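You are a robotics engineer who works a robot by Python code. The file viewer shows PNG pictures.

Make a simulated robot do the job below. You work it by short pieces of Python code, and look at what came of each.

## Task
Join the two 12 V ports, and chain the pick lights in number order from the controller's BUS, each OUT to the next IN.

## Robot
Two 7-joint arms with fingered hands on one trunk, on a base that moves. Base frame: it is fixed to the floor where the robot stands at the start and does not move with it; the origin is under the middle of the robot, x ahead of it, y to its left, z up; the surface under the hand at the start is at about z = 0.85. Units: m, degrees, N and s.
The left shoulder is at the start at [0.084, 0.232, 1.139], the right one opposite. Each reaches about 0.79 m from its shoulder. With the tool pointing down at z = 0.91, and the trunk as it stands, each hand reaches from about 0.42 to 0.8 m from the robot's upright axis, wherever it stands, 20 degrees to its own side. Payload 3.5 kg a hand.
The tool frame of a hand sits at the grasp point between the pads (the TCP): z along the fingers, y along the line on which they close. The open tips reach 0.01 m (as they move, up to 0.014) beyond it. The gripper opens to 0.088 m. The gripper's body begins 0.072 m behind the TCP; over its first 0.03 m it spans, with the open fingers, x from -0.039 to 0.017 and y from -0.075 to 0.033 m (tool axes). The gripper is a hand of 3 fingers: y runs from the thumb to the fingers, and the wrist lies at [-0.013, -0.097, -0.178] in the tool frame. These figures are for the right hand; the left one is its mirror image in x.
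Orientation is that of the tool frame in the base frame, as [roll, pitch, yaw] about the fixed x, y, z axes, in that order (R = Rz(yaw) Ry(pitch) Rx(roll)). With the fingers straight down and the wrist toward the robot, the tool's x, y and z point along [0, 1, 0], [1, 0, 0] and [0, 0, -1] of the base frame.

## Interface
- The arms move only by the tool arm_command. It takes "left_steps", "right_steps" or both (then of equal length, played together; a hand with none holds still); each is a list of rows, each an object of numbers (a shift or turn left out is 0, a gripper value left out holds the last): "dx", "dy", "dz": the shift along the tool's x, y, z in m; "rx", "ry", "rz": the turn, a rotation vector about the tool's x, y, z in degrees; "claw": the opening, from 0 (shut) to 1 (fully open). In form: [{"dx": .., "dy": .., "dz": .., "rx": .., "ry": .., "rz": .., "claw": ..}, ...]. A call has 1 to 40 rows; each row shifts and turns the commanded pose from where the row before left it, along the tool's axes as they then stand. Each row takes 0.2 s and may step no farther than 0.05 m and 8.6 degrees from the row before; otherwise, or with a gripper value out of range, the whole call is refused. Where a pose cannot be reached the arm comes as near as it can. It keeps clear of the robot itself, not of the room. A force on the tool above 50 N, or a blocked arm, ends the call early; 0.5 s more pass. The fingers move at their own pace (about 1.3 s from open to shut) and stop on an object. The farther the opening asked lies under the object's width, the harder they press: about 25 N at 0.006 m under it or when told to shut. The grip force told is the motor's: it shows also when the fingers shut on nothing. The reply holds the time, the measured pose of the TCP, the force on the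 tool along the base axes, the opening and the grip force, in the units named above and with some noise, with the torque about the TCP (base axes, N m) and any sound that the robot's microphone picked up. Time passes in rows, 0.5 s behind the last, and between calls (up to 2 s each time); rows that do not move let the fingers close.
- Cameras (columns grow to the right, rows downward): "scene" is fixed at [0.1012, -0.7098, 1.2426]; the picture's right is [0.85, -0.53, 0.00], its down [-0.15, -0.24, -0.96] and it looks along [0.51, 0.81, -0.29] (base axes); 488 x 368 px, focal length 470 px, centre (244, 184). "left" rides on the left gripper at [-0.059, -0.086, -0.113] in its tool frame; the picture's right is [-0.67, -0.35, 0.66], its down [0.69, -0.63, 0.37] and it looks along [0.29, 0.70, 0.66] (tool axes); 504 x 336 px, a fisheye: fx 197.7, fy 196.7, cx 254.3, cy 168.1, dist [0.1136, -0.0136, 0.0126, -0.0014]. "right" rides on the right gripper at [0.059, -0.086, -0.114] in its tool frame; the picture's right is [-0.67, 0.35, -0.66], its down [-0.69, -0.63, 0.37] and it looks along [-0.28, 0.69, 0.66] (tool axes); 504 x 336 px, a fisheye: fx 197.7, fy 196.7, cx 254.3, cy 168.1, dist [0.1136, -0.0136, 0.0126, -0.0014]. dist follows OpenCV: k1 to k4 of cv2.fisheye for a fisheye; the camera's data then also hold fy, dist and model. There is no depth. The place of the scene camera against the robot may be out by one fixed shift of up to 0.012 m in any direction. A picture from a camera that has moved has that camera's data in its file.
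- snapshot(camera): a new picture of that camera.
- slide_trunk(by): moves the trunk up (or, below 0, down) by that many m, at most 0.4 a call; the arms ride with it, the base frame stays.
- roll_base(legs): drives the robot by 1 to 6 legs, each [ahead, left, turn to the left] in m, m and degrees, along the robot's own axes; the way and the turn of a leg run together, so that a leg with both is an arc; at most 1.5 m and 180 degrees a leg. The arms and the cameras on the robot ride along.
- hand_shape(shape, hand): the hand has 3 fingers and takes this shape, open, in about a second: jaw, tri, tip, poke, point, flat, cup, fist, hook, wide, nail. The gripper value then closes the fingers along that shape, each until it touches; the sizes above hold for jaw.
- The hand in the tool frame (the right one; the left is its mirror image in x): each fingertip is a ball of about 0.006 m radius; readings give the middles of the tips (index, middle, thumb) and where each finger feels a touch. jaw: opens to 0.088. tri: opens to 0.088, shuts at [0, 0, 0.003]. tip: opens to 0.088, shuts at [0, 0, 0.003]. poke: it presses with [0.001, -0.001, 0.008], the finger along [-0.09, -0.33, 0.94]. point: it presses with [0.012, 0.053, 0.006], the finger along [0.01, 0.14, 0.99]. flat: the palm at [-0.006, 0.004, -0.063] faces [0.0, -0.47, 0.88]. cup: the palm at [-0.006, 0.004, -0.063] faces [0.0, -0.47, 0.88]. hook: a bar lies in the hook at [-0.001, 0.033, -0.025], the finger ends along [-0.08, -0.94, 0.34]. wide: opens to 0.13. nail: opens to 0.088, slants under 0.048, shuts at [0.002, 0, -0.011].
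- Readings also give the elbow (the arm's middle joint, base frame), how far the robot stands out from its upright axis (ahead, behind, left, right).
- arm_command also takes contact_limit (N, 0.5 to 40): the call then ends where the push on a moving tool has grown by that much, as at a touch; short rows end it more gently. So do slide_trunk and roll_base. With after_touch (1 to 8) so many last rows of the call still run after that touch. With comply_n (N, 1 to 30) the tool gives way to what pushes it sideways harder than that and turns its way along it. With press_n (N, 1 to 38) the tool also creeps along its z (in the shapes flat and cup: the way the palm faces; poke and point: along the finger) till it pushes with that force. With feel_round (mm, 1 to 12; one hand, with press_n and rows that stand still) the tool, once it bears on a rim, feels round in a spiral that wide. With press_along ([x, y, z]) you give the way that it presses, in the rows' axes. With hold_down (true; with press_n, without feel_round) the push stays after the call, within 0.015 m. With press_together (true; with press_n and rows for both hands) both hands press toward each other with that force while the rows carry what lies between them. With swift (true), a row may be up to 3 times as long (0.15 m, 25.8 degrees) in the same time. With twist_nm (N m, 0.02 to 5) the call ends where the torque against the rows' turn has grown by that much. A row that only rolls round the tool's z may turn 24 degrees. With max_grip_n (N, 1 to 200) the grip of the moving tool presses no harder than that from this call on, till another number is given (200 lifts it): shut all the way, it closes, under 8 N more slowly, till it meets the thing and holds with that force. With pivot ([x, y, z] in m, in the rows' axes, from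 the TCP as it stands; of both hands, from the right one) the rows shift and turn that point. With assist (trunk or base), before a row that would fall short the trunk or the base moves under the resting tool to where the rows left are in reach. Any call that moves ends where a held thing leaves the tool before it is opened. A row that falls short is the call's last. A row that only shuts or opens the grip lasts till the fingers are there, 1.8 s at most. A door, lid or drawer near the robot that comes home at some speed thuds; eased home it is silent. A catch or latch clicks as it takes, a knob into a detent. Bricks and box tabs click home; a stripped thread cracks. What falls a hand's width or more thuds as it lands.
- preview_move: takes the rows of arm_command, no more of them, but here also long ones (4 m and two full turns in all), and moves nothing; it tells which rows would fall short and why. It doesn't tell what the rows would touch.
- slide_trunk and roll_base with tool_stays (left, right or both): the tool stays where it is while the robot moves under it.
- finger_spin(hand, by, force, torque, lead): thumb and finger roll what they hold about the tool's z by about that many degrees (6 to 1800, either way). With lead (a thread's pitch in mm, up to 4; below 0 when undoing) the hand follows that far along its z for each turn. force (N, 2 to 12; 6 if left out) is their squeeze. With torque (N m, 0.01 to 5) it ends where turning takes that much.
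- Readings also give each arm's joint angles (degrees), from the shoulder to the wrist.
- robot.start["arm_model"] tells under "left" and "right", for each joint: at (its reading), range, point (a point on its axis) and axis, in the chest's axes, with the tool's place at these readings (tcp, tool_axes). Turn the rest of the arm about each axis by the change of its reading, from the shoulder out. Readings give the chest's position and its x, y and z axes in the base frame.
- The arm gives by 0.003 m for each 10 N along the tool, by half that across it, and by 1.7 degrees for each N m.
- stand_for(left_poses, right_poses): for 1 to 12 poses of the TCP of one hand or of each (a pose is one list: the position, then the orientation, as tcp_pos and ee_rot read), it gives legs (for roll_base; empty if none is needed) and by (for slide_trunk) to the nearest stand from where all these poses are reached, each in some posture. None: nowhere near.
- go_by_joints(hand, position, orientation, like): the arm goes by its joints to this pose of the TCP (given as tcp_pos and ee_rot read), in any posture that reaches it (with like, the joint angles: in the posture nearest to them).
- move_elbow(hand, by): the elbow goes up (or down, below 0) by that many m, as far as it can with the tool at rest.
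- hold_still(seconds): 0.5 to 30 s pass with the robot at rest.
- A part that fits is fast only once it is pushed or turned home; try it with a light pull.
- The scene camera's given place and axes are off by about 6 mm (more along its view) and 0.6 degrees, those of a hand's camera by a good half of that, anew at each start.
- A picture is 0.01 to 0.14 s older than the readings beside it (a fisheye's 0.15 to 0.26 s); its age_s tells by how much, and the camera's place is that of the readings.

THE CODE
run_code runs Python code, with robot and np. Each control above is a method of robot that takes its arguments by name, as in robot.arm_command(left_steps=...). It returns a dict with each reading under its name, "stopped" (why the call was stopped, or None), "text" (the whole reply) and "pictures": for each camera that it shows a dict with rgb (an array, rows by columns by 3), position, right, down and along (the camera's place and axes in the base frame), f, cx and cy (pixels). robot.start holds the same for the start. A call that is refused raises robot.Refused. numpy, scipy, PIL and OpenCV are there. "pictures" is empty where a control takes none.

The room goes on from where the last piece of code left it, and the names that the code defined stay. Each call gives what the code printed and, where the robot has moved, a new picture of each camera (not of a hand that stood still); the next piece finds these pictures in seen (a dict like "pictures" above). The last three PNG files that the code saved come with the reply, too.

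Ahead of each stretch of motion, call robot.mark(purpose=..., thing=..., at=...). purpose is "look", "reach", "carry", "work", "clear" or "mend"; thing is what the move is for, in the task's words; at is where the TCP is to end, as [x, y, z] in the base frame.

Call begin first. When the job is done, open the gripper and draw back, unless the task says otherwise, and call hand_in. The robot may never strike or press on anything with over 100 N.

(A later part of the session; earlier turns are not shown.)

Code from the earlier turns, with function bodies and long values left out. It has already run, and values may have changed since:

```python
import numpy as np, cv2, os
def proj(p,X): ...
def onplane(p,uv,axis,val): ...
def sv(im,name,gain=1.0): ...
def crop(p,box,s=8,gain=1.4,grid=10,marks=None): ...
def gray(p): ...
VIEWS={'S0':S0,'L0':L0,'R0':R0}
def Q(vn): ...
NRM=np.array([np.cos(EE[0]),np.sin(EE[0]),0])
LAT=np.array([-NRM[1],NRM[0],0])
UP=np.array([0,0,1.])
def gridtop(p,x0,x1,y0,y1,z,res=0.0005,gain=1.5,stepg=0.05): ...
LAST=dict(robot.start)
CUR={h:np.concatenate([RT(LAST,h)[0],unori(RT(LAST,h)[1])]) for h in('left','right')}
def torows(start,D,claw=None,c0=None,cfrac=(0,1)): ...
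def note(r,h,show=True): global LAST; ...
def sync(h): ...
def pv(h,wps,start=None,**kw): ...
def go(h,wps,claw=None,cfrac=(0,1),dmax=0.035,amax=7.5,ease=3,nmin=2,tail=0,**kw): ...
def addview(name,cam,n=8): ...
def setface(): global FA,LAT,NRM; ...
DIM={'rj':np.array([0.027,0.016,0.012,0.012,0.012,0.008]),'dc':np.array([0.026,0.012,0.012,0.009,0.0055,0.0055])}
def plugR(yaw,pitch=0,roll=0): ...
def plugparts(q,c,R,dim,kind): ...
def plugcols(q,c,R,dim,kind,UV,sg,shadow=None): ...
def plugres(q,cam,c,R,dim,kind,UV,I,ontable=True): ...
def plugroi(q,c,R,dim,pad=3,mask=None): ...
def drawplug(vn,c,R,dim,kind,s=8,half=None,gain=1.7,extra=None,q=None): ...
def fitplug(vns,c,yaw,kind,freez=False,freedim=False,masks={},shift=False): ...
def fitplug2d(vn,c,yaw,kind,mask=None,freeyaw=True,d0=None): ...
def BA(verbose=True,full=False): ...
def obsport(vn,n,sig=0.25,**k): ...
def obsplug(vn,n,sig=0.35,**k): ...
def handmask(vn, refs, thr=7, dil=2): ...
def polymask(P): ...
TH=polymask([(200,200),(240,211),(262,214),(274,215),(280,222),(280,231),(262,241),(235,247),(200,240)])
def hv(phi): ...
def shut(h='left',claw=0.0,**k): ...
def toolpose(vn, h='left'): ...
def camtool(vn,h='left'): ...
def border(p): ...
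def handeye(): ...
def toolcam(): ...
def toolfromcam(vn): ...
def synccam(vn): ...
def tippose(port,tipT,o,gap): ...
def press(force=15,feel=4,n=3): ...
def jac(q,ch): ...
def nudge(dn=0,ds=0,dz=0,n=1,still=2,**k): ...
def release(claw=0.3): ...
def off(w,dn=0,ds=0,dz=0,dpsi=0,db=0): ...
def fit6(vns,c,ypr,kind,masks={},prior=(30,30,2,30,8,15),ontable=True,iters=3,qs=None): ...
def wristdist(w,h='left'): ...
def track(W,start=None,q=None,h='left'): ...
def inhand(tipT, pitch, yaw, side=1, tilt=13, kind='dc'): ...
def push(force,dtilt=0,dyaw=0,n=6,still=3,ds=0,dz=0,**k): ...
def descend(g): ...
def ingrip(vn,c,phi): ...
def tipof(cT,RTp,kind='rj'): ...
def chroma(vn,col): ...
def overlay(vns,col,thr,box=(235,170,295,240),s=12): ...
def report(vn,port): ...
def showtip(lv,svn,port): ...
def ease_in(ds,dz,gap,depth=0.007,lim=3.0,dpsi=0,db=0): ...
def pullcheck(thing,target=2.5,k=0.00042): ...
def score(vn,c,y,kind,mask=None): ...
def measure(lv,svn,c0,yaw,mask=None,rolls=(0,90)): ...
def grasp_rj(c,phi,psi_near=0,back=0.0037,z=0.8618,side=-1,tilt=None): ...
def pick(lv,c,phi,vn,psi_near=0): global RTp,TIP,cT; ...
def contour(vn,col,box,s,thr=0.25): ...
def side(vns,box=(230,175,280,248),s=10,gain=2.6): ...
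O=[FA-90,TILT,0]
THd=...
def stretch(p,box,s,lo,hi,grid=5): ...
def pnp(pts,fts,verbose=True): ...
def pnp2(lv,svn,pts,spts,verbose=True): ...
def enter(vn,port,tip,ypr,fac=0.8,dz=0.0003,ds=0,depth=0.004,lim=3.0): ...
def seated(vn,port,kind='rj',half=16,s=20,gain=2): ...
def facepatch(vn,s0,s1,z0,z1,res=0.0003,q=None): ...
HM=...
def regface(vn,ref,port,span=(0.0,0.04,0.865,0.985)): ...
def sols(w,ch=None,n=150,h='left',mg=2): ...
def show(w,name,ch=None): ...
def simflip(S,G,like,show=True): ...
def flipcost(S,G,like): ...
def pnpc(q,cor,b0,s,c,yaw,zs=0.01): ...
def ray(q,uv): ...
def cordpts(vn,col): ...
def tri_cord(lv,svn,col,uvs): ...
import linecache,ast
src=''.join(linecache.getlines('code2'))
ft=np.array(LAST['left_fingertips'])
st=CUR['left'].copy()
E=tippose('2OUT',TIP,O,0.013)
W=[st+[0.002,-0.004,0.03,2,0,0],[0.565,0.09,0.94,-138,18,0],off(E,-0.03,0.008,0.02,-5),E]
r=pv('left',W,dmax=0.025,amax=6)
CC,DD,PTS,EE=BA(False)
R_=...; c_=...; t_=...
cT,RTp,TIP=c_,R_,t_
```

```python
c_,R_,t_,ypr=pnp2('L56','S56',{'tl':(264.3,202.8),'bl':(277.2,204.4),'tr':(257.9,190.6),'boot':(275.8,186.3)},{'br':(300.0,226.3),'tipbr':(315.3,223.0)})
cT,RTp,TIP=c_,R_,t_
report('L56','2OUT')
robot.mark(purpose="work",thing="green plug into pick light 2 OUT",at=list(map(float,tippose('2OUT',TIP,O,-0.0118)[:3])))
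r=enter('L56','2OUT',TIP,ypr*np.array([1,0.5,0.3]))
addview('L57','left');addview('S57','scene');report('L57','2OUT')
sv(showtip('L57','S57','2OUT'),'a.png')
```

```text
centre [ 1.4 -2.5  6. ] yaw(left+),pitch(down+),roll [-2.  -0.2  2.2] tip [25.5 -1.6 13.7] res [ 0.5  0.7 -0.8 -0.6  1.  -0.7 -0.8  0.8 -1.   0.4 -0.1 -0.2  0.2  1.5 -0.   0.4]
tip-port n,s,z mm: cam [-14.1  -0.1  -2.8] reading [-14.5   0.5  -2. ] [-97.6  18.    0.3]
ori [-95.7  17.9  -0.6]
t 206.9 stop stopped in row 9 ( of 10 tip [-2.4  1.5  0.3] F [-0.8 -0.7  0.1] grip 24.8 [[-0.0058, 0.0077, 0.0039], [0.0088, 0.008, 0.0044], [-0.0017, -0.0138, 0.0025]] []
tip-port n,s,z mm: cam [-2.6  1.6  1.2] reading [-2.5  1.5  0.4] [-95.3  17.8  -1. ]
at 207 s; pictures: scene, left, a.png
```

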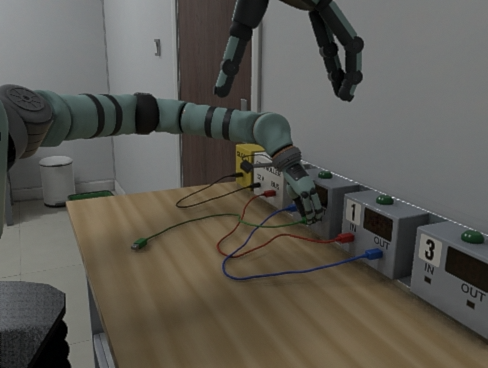

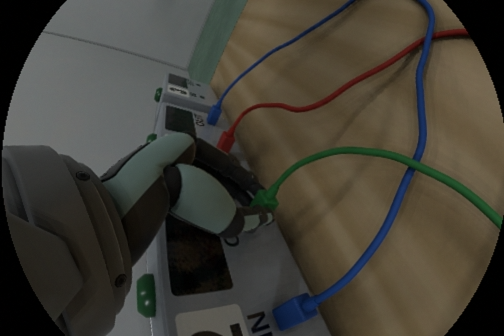

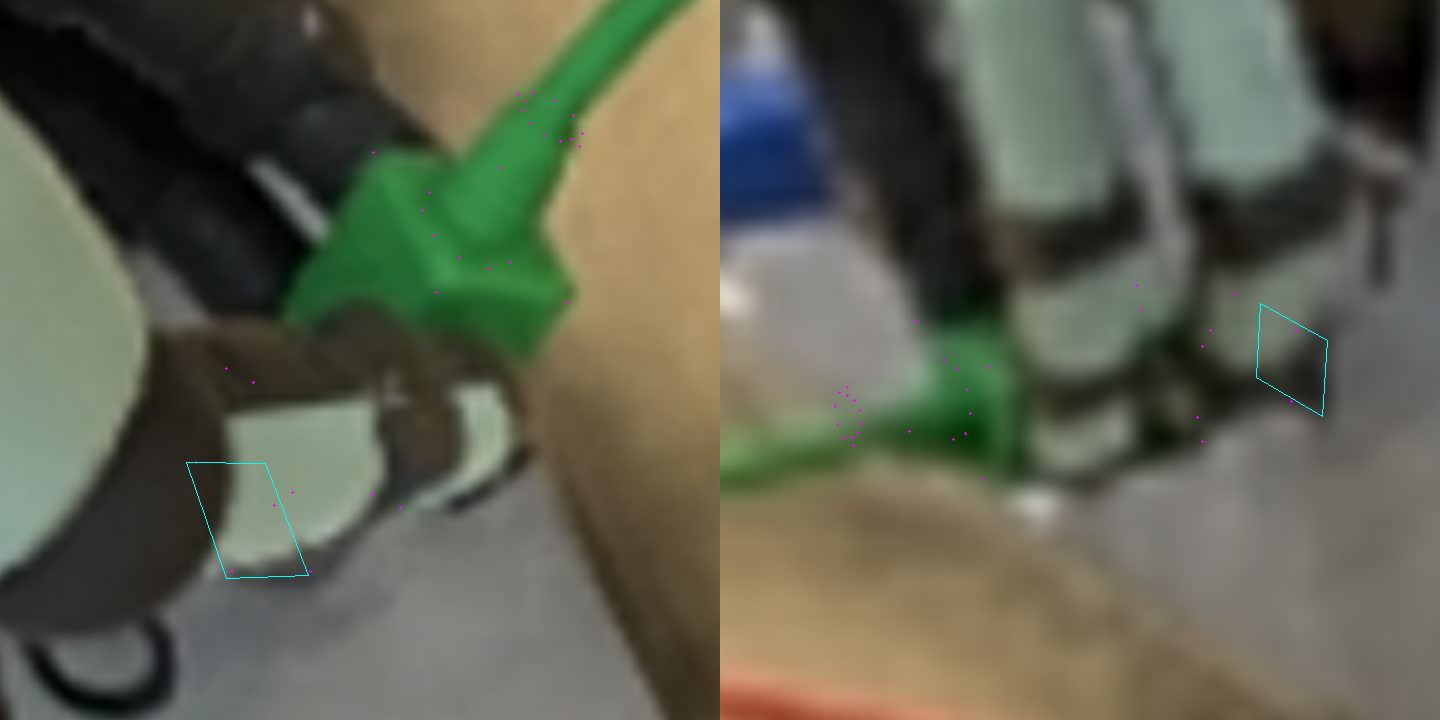

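```python
print(regface('L57','L56','2OUT'))
sv(np.hstack([crop(VIEWS['L56'],(245,175,290,220),s=15,gain=2.8,grid=5),crop(VIEWS['L57'],(245,175,290,220),s=15,gain=2.8,grid=5)]),'a.png')
sv(np.hstack([stretch(VIEWS['S56'],(294,208,326,232),22,15,110),stretch(VIEWS['S57'],(294,208,326,232),22,15,110)]),'b.png')
```

```text
(array([-1.5, -0.5]), np.float64(0.5480729166666667))
at 207 s; pictures: a.png, b.png
```

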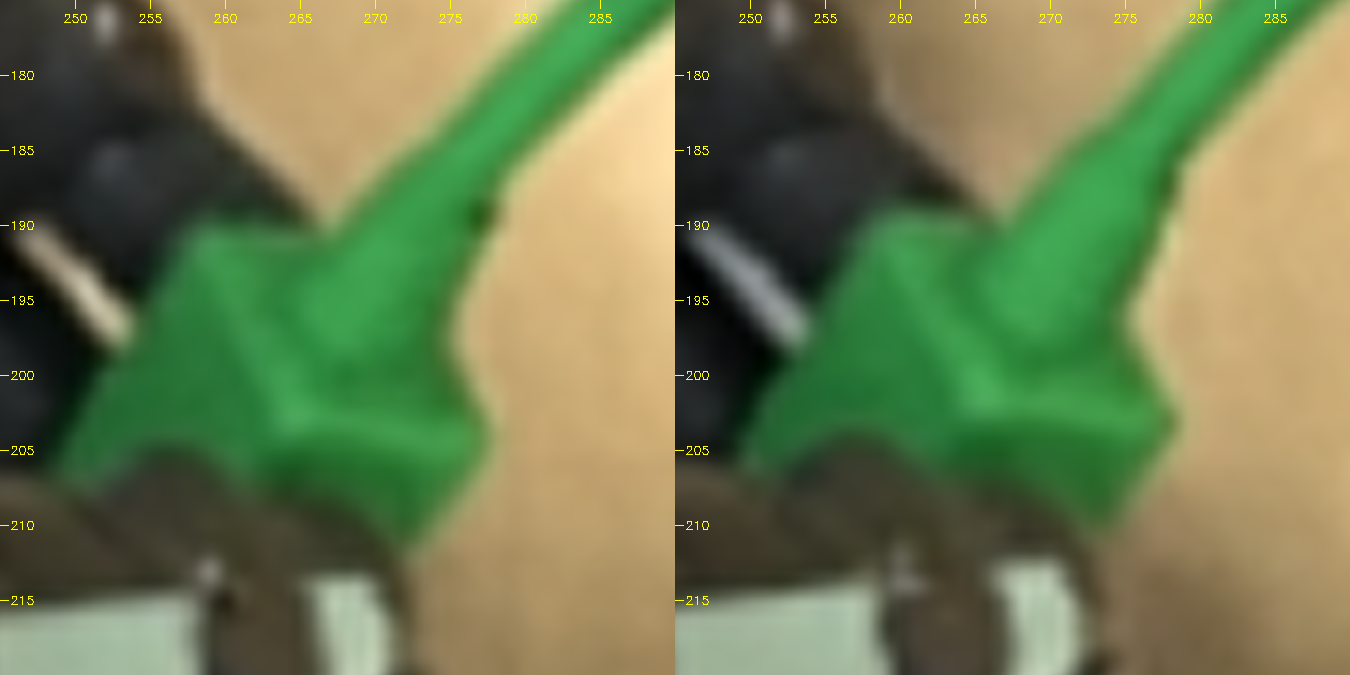

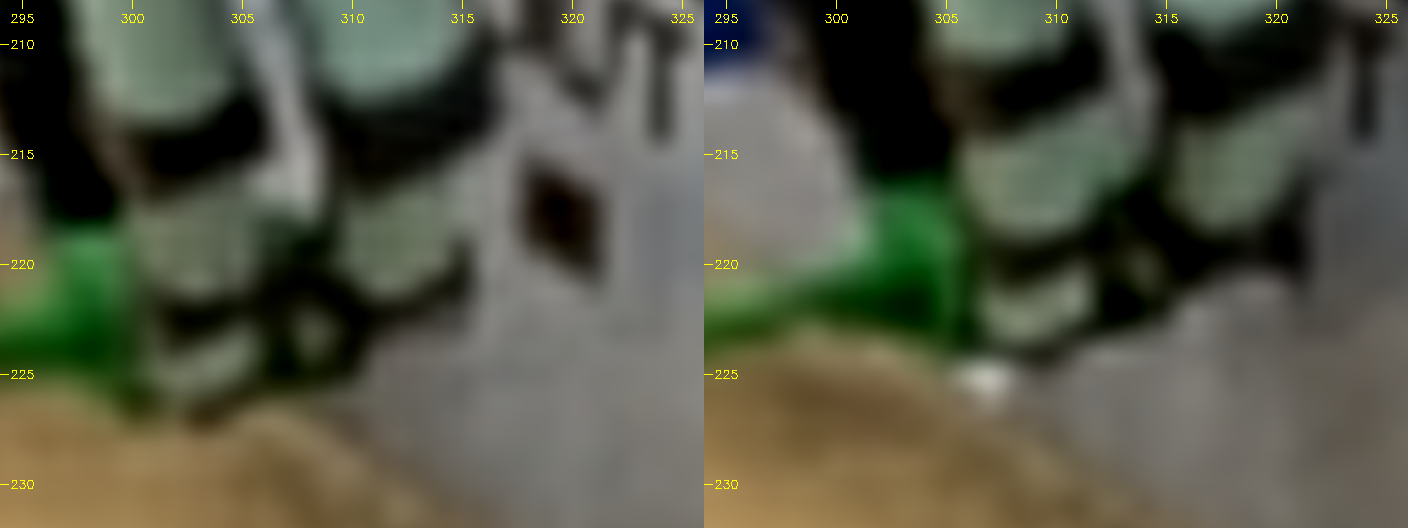

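```python
def regcam(vn,ref,port,span=(-0.02,0.10,0.86,0.978),excl=None):
    s=PTS[port]@LAT;ss,zz=np.meshgrid(np.arange(s+span[0],s+span[1],0.0005),np.arange(span[2],span[3],0.0005))
    X=NRM*EE[1]+ss.reshape(-1,1)*LAT+zz.reshape(-1,1)*UP;qr,q=Q(ref),Q(vn)
    def samp(qq,P,im):
        uv=proj(qq,P).astype(np.float32).reshape(ss.shape+(2,));return cv2.remap(im,uv[...,0],uv[...,1],cv2.INTER_CUBIC,borderMode=cv2.BORDER_REPLICATE)
    hp=lambda a:(cv2.GaussianBlur(a,(0,0),1.5)-cv2.GaussianBlur(a,(0,0),6))
    def bad(v):
        im=VIEWS[v]['rgb'].astype(float);sat=(im.max(2)-im.min(2))/(im.max(2)+20)>0.3
        m=cv2.dilate((HM|sat).astype(np.uint8),np.ones((9,9),np.uint8));m[-4:]=1;m[:4]=1;return m.astype(np.float32)
    ok=(samp(qr,X,bad(ref))<0.5)&(samp(q,X,bad(vn))<0.5);ok=cv2.erode(ok.astype(np.uint8),np.ones((5,5),np.uint8))>0
    A=hp(np.log(samp(qr,X,gray(qr))+10));G=gray(q)
    f=lambda x:np.concatenate([(hp(np.log(samp(q,X-1e-3*(x[0]*NRM+x[1]*LAT+x[2]*UP),G)+10))-A)[ok]/0.3,x/2])
    best=min(((np.sum(f(np.array([0,a,b]))**2),a,b) for a in np.arange(-3,3.1,0.5) for b in np.arange(-3,3.1,0.5)))
    from scipy.optimize import minimize
    r=minimize(lambda x:np.sum(f(x)**2),[0,best[1],best[2]],method='Nelder-Mead',options=dict(initial_simplex=np.array([0,best[1],best[2]])+np.vstack([np.zeros(3),np.eye(3)*0.5]),xatol=0.03,fatol=0.01))
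    return r.x.round(2),round(ok.mean(),2)
d,_=regcam('L57','L56','2OUT');print('camera really off by n,s,z',d,_)
c_,R_,t_,ypr=pnp2('L57','S57',{'tl':(265.3,201.9),'bl':(278.2,203.0),'tr':(258.4,189.9),'boot':(275.8,184.8)},{'br':(305.6,224.0)})
p,R=toolfromcam('L57');dd=p+R@t_-PTS['2OUT'];print('tip n,s,z',np.array([dd@NRM,dd@LAT,dd[2]])*1e3+d, 'plug yaw vs port',np.degrees(np.arctan2((R@R_)[:,0]@LAT,(R@R_)[:,0]@NRM)),'pitch',np.degrees(np.arcsin((R@R_)[2,0])),'roll',np.degrees(np.arcsin((R@R_)[2,1])))
```

```text
camera really off by n,s,z [ 2.06 -1.23 -0.02] 0.4
centre [ 1.1 -2.8  6.7] yaw(left+),pitch(down+),roll [ 2.7 -0.8  1.3] tip [25.3 -4.1 14.2] res [ 0.8  0.  -1.1 -0.3  0.6 -0.  -0.7  0.8 -1.4  0.3  0.2  1.  -0.1  0.3]
tip n,s,z [-0.68615522  2.73184315  0.6564364 ] plug yaw vs port 4.593021723700831 pitch 0.6147115372276348 roll 0.3227982678205598
at 207 s; pictures: none, as the robot has not moved
```

```python
cT,RTp,TIP=c_,R_,t_
sync('left');st=CUR['left'].copy()
A=off(st,-0.0003,-0.0011,-0.0005,-3.5)
W=[A,off(A,0.007)]
D=[st+(A-st)*0.5,A]+[off(A,0.0015*i) for i in range(1,6)]
r=robot.arm_command(left_steps=torows(st,D),contact_limit=3.5);note(r,'left',False);sync('left');F=np.array(r['left_wrist_force'])
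print(r['time_s'],r['stopped'],np.round([F@NRM,F@LAT,F[2]],1),r['left_ft_torque'],r['left_fingertips'],CUR['left'].round(4))
addview('L58','left');addview('S58','scene');report('L58','2OUT');print(regcam('L58','L56','2OUT'))
sv(np.hstack([crop(VIEWS['L57'],(245,175,290,220),s=15,gain=2.8,grid=5),crop(VIEWS['L58'],(245,175,290,220),s=15,gain=2.8,grid=5)]),'a.png')
sv(np.hstack([stretch(VIEWS['S57'],(294,208,326,232),22,15,110),stretch(VIEWS['S58'],(294,208,326,232),22,15,110)]),'b.png')
```

```text
209.1 stopped in row 7 (left hand): the force on the tool changed by as much as was asked; the commanded pose now lies on the row's line, as far along as the tool got [-0.8  0.3  0.8] [-0.01, 0.01, 0.03] [[-0.0058, 0.0077, 0.0039], [0.0088, 0.008, 0.0044], [-0.0017, -0.0138, 0.0025]] [  0.7082  -0.0088   0.9075 -98.8     17.8     -1.    ]
tip-port n,s,z mm: cam [2.2 0.2 0.6] reading [ 2.6  0.6 -0.1] [-98.8  17.8  -1. ]
(array([ 0.9 , -0.02,  0.23]), np.float64(0.39))
at 209 s; pictures: scene, left, a.png, b.png
```

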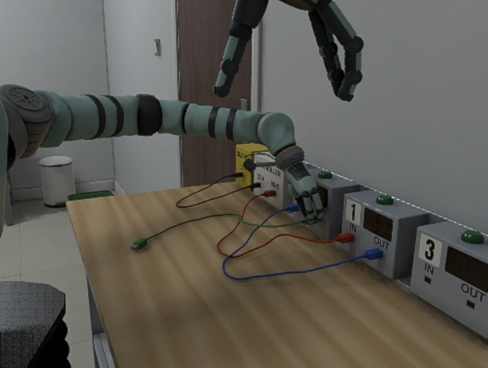

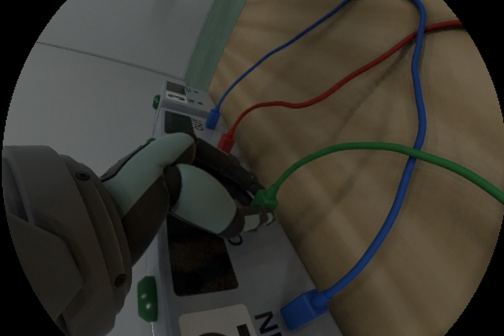

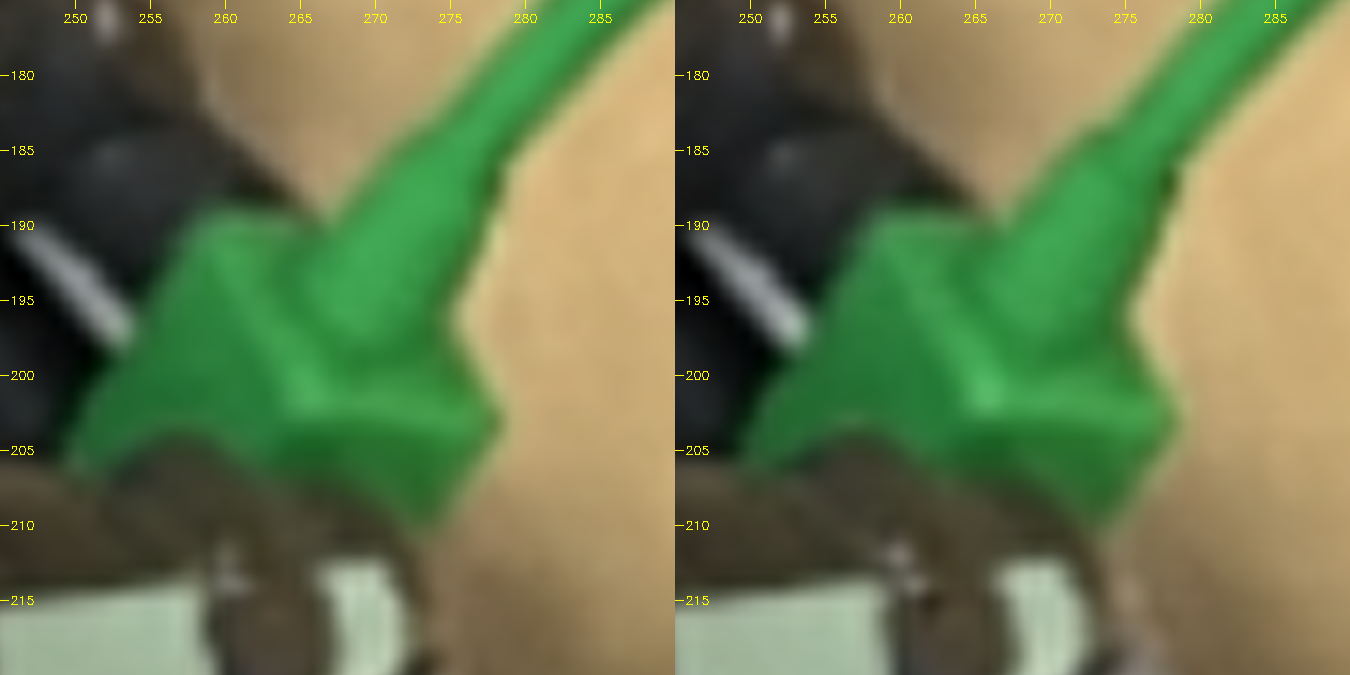

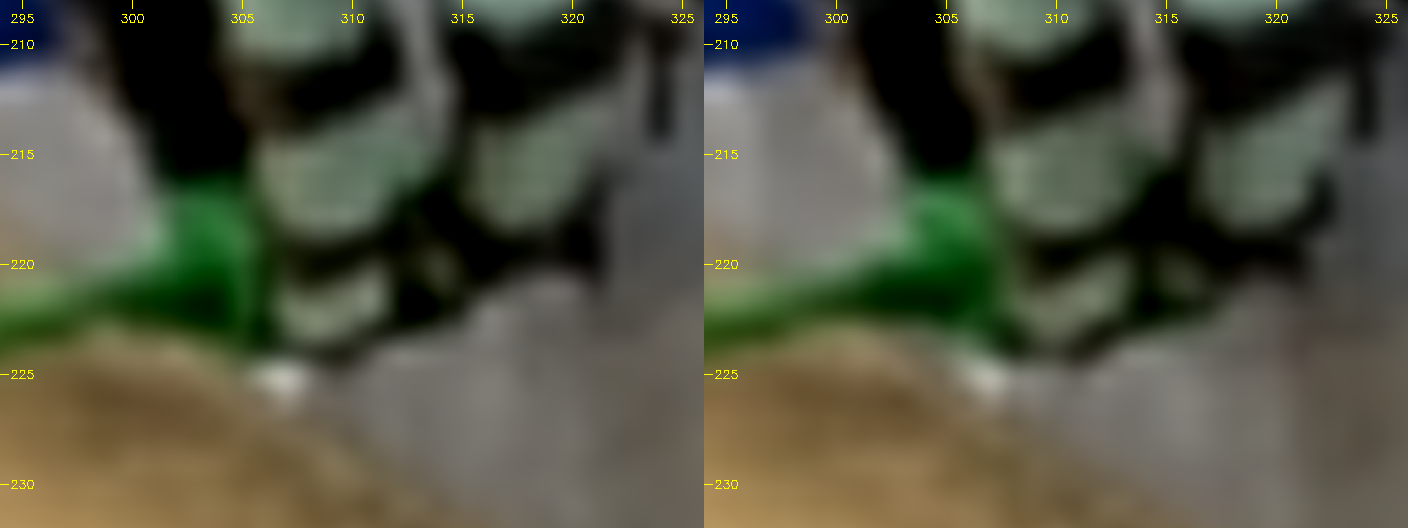

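```python
r=push(20,dyaw=-2,n=8,still=5)
print(r['left_finger_force'],r['left_opening'])
```

```text
t 211.9 stop None F n,s,z [-18.8  -0.    1. ] T n,s,z [ 0.06  0.09 -0.07] moved n,s,z mm [ 7.8 -1.9  1.4] TCP to face 0.0181 [-101.2   17.3   -0.8] [[-0.0044, 0.0093, 0.0037], [0.0094, 0.0086, 0.0029], [-0.0036, -0.0135, 0.0022]] []
25.2 0.0067
at 212 s; pictures: scene, left
```

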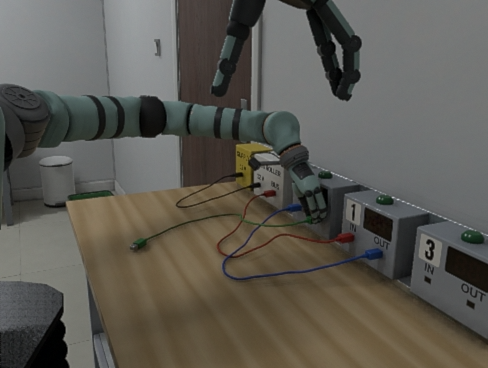

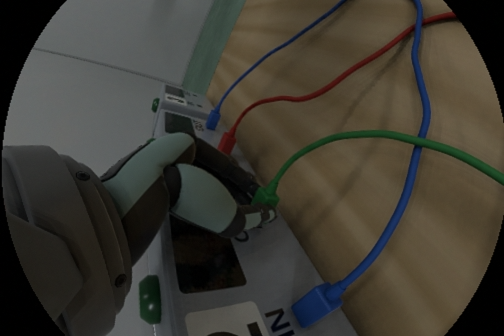

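```python
addview('L59','left');addview('S59','scene');report('L59','2OUT');print(regcam('L59','L56','2OUT'))
sv(np.hstack([crop(VIEWS['L58'],(245,175,290,220),s=15,gain=2.8,grid=5),crop(VIEWS['L59'],(245,175,290,220),s=15,gain=2.8,grid=5)]),'a.png')
sv(np.hstack([stretch(VIEWS['S58'],(296,208,328,232),22,15,110),stretch(VIEWS['S59'],(296,208,328,232),22,15,110)]),'b.png')
sv(np.hstack([seated('L59','2OUT',half=30,s=11,gain=2.6),seated('S59','2OUT',half=15,s=22,gain=2.4)]),'c.png')
```

```text
tip-port n,s,z mm: cam [ 9.9 -2.3  1. ] reading [10.5 -2.4  1. ] [-101.1   17.3   -0.7]
(array([0.34, 0.04, 0.5 ]), np.float64(0.38))
at 212 s; pictures: a.png, b.png, c.png
```

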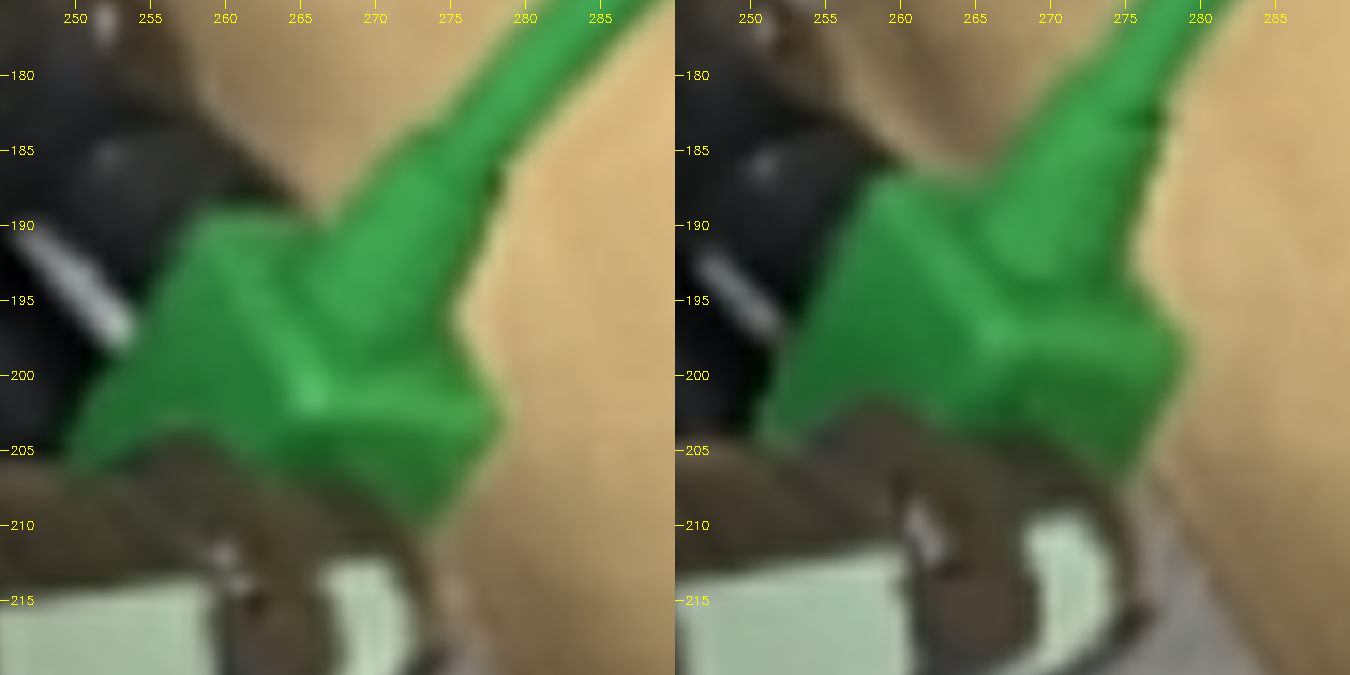

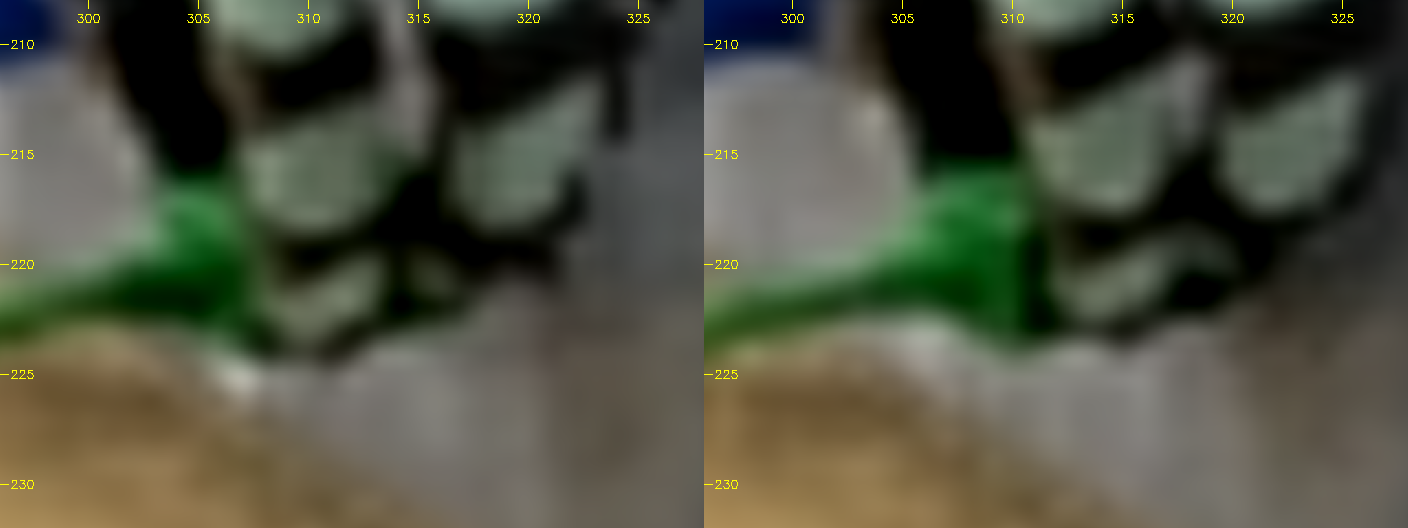

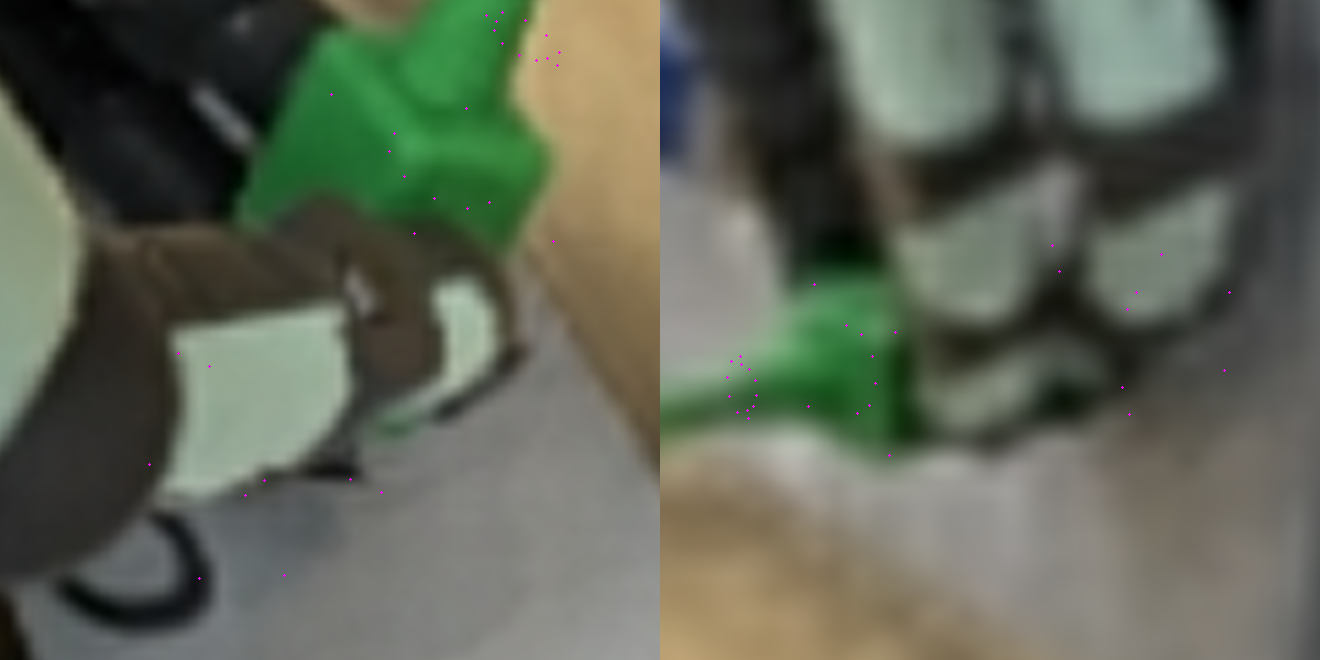

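```python
c_,R_,t_,ypr=pnp2('L59','S59',{'tl':(266.5,197.4),'bl':(278.9,198.3),'tr':(258.4,187.4),'boot':(274.8,180.7)},{'br':(310.2,223.7)})
def plugstate(vn,port,c_,R_,t_,d=np.zeros(3)):
    p,R=toolfromcam(vn);f=lambda x:(np.array([(p+R@x-PTS[port])@v for v in(NRM,LAT,UP)])*1e3+d).round(1);M=R@R_
    print('tip n,s,z',f(t_),'centre',f(c_),'yaw',np.degrees(np.arctan2(M[:,0]@LAT,M[:,0]@NRM)).round(1),'nose up',np.degrees(np.arcsin(M[2,0])).round(1),'left up',np.degrees(np.arcsin(M[2,1])).round(1))
plugstate('L59','2OUT',c_,R_,t_,np.array([0.3,0,0.5]))
```

```text
centre [-1.3 -2.2  6.3] yaw(left+),pitch(down+),roll [8.1 0.5 0. ] tip [22.6 -5.7 14.2] res [ 0.2  0.5 -0.6 -0.1  0.5 -0.5 -0.1 -0.  -0.6  0.1  0.1  1.3  0.1  0. ]
tip n,s,z [ 7.7 -0.5  0.6] centre [-17.6  -2.3   1.2] yaw 4.2 nose up -1.3 left up -0.6
at 212 s; pictures: none, as the robot has not moved
```

```python
r=push(22,dyaw=-2,ds=0.0024,dz=-0.0008,n=4,still=4)
print(r['left_finger_force'],r['left_opening'])
addview('L60','left');addview('S60','scene')
sv(np.hstack([seated('L60','2OUT',half=36,s=9,gain=2.6),seated('S60','2OUT',half=18,s=18,gain=2.4)]),'c.png')
```

```text
t 213.8 stop None F n,s,z [-20.1  -4.3   0.1] T n,s,z [ 0.01  0.06 -0.1 ] moved n,s,z mm [4.  2.3 0.6] TCP to face 0.0141 [-103.3   17.4   -0.9] [[-0.0044, 0.0093, 0.0037], [0.0094, 0.0086, 0.0029], [-0.0054, -0.0126, 0.0019]] ['heard: snap']
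25.2 0.0065
at 214 s; pictures: scene, left, c.png
```

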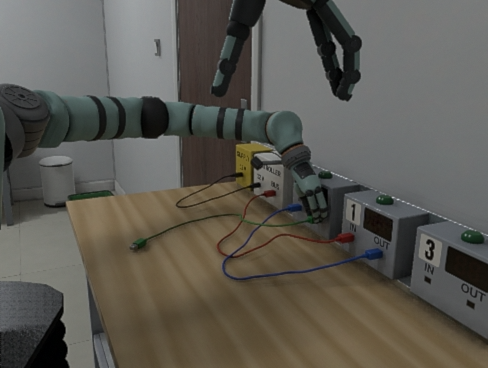

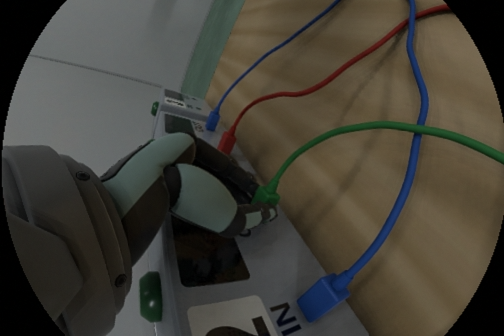

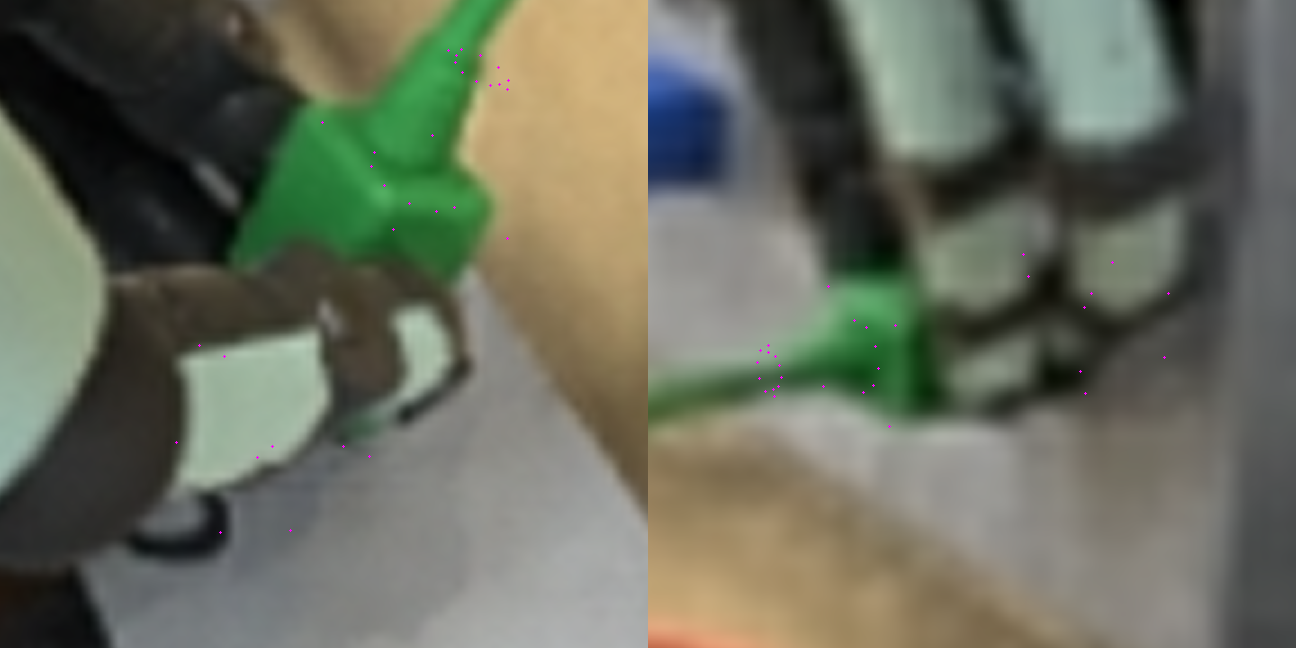

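```python
f=pullcheck("the green plug in pick light 2 OUT",k=0.00046)
print(f,LAST['left_fingertips'],LAST['left_finger_force'])
addview('S61','scene')
sv(gridtop(Q('S61'),0.25,0.80,-0.40,0.40,0.856,res=0.0008,gain=1.6),'a.png')
sv(crop(VIEWS['S61'],(120,225,170,262),s=20,gain=1.8,grid=5),'b.png')
```

```text
t 215.1 stop None F n,s,z [-0.7 -2.9  0.5] now 0.2 TCP to face 0.0167 s 0.085 z 0.9075 []
t 216.0 stop None F n,s,z [ 3.2 -2.8  1.5] now 3.8 TCP to face 0.0165 s 0.0846 z 0.907 []
3.82776067710959 [[-0.0044, 0.0093, 0.0037], [0.0094, 0.0086, 0.0029], [-0.0032, -0.0135, 0.0019]] 25.2
at 216 s; pictures: scene, a.png, b.png
```

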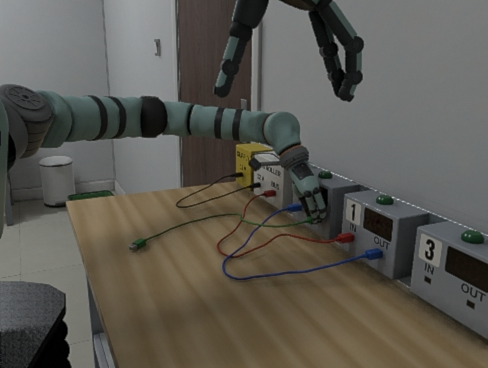

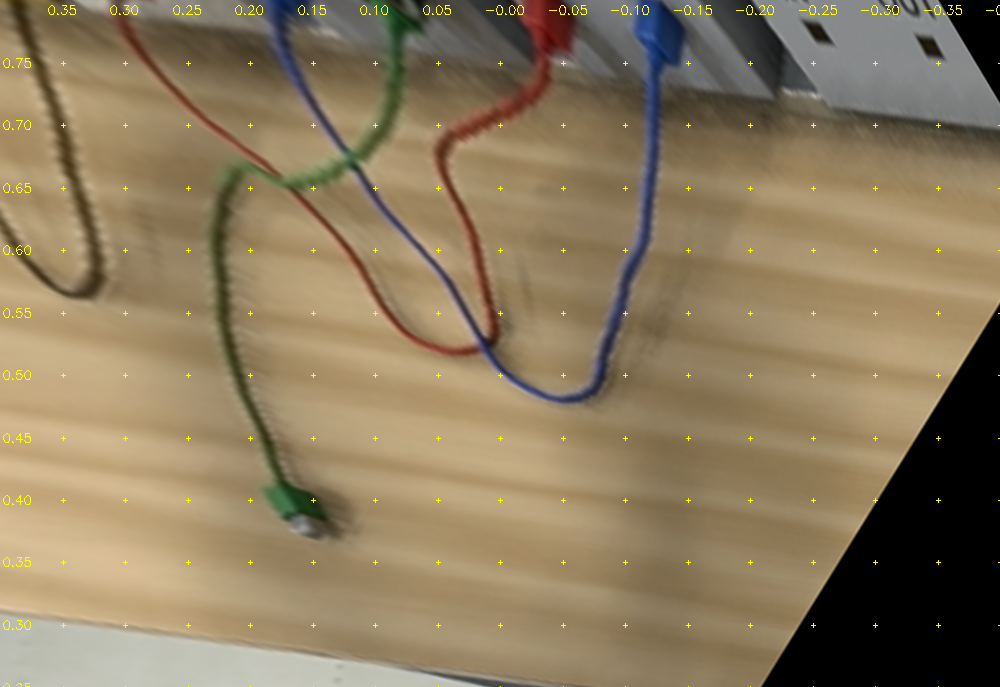

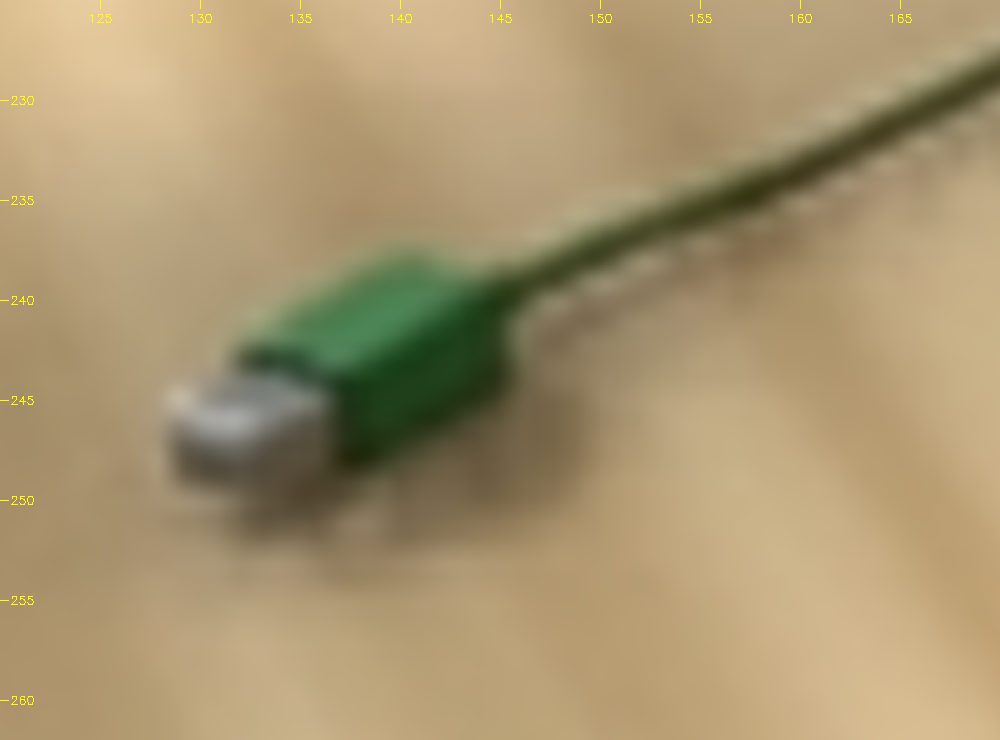

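```python
best=[]
for yaw0 in(-140,-155):
  for pit in (0,10):
    c,y=fit6(['S61'],[0.395,0.165,0.8565+pit*0.0003],[yaw0,pit,0],'rj',prior=(30,30,1,30,8,5));best.append((score('S61',c,y,'rj'),c,y));print(best[-1])
_,cB,yB=min(best,key=lambda t:t[0])
sv(drawplug('S61',cB,plugR(*yB),DIM['rj'],'rj',half=20,s=20),'a.png')
gB=grasp_rj(cB,yB[0],-240);H=gB+[0,0,0.035,0,0,0];print(gB)
st=CUR['left'].copy();W=[off(st,-0.012,0,0.03),off(st,-0.06,0.02,0.06,-20),[0.50,0.12,0.975,-185,18,0],H+[0.01,0,0.03,10,0,0],H]
pv('left',W+[gB]);print(track(W+[gB]))
```

```text
(5.4, array([0.39453367, 0.16070591, 0.85636042]), array([-151.5627768 ,    0.94817891,    0.18267473]))
(5.45, array([0.39218294, 0.15413334, 0.85932545]), array([-151.32487156,    0.7801846 ,    0.21559229]))
(5.4, array([0.39452156, 0.16071095, 0.85635894]), array([-151.64306174,    0.9873061 ,    0.15383971]))
(5.45, array([0.39218236, 0.15414233, 0.85932293]), array([-151.38695658,    0.8131372 ,    0.20187183]))
[   0.39778723    0.16246783    0.8618     -241.5627768    18.            0.        ]
preview 23 rows: every row is in reach
[([69, 73, -56, 75, -82, 66, 90], np.float64(0.0)), ([69, 76, -55, 77, -80, 71, 83], np.float64(0.0)), ([69, 78, -55, 77, -78, 77, 73], np.float64(0.0)), ([69, 79, -55, 78, -76, 83, 64], np.float64(0.0)), ([68, 81, -55, 80, -75, 88, 55], np.float64(0.0)), ([68, 83, -55, 83, -74, 93, 47], np.float64(0.0)), ([67, 86, -56, 85, -74, 98, 40], np.float64(0.0)), ([67, 88, -56, 88, -75, 102, 32], np.float64(0.0)), ([67, 90, -57, 91, -76, 106, 24], np.float64(0.0)), ([66, 93, -58, 95, -77, 111, 17], np.float64(0.0)), ([67, 94, -59, 98, -80, 115, 10], np.float64(0.0)), ([67, 96, -60, 102, -82, 118, 3], np.float64(0.0)), ([67, 97, -61, 105, -85, 122, -4], np.float64(0.0)), ([68, 98, -62, 109, -88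, 125, -10], np.float64(0.0)), ([67, 99, -63, 113, -92, 126, -16], np.float64(0.0)), ([67, 100, -64, 117, -95, 127, -21], np.float64(0.0)), ([67, 100, -65, 121, -99, 128, -25], np.float64(0.0)), ([67, 99, -66, 124, -103, 128, -28], np.float64(0.0)), ([66, 97, -67, 127, -108, 129, -31], np.float64(0.0)), ([65, 94, -70, 129, -112, 127, -33], np.float64(0.0)), ([61, 90, -71, 127, -114, 122, -30], np.float64(0.0))]
at 216 s; pictures: scene, a.png
```

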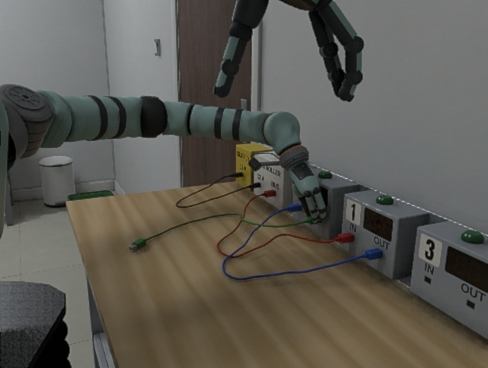

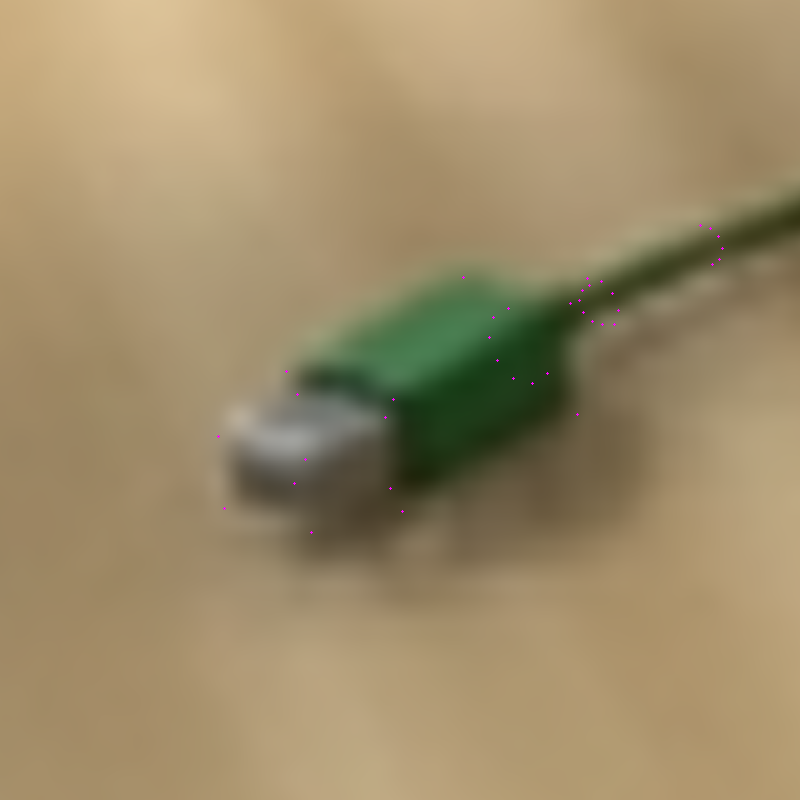

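```python
robot.mark(purpose="clear",thing="green plug in pick light 2 OUT",at=list(map(float,off(CUR['left'],-0.012,0,0.03)[:3])))
release(0.33)
st=CUR['left'].copy();W=[off(st,-0.012,0,0.03),off(st,-0.06,0.02,0.06,-20),[0.50,0.12,0.97,-190,18,0],H+[0.012,-0.002,0.025,10,0,0],H]
robot.mark(purpose="reach",thing="second plug of the green cable",at=list(map(float,gB[:3])))
r=pv('left',W)
if 'every' in r['text'][:40]: go('left',W,ease=2)
addview('L62','left');addview('S62','scene')
m=measure('L62','S62',cB,yB[0],TH,rolls=(0,90));c,y=m[0]
sv(np.hstack([drawplug(v,c,plugR(*y),DIM['rj'],'rj',half=h,s=s) for v,h,s in(('L62',30,10),('S62',20,15))]),'a.png')
sv(np.hstack([seated('S62',p_,half=14,s=16) for p_ in('2IN','2OUT','1IN')]),'b.png')
```

```text
open 0.03 [-0.1, 0.5, 1.0] []
preview 22 rows: every row is in reach
left t 222.8 stopped None 
 pos [0.3943 0.1626 0.8979] ori [-241.7   18.5   -0.1] F [-0.7, -1.2, 0.1] T [0.0, 0.0, 0.0] open 0.0298 grip 0.0 
 q [64.7, 94.3, -68.9, 129.8, -111.6, 127.3, -32.6] elbow [0.413, 0.3644, 1.166] chest [0.0198, -0.0104, 1.125]
left joints allow a turn about the tool's z of: [40.0, -190.0]
roll 0 [0.3951 0.1616 0.8557] [-148.7   -0.6    2.6] 4.83 5.67
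roll 90 [0.3952 0.1617 0.8551] [-148.1   -0.2   88.1] 4.94 6.43
at 223 s; pictures: scene, left, a.png, b.png
```

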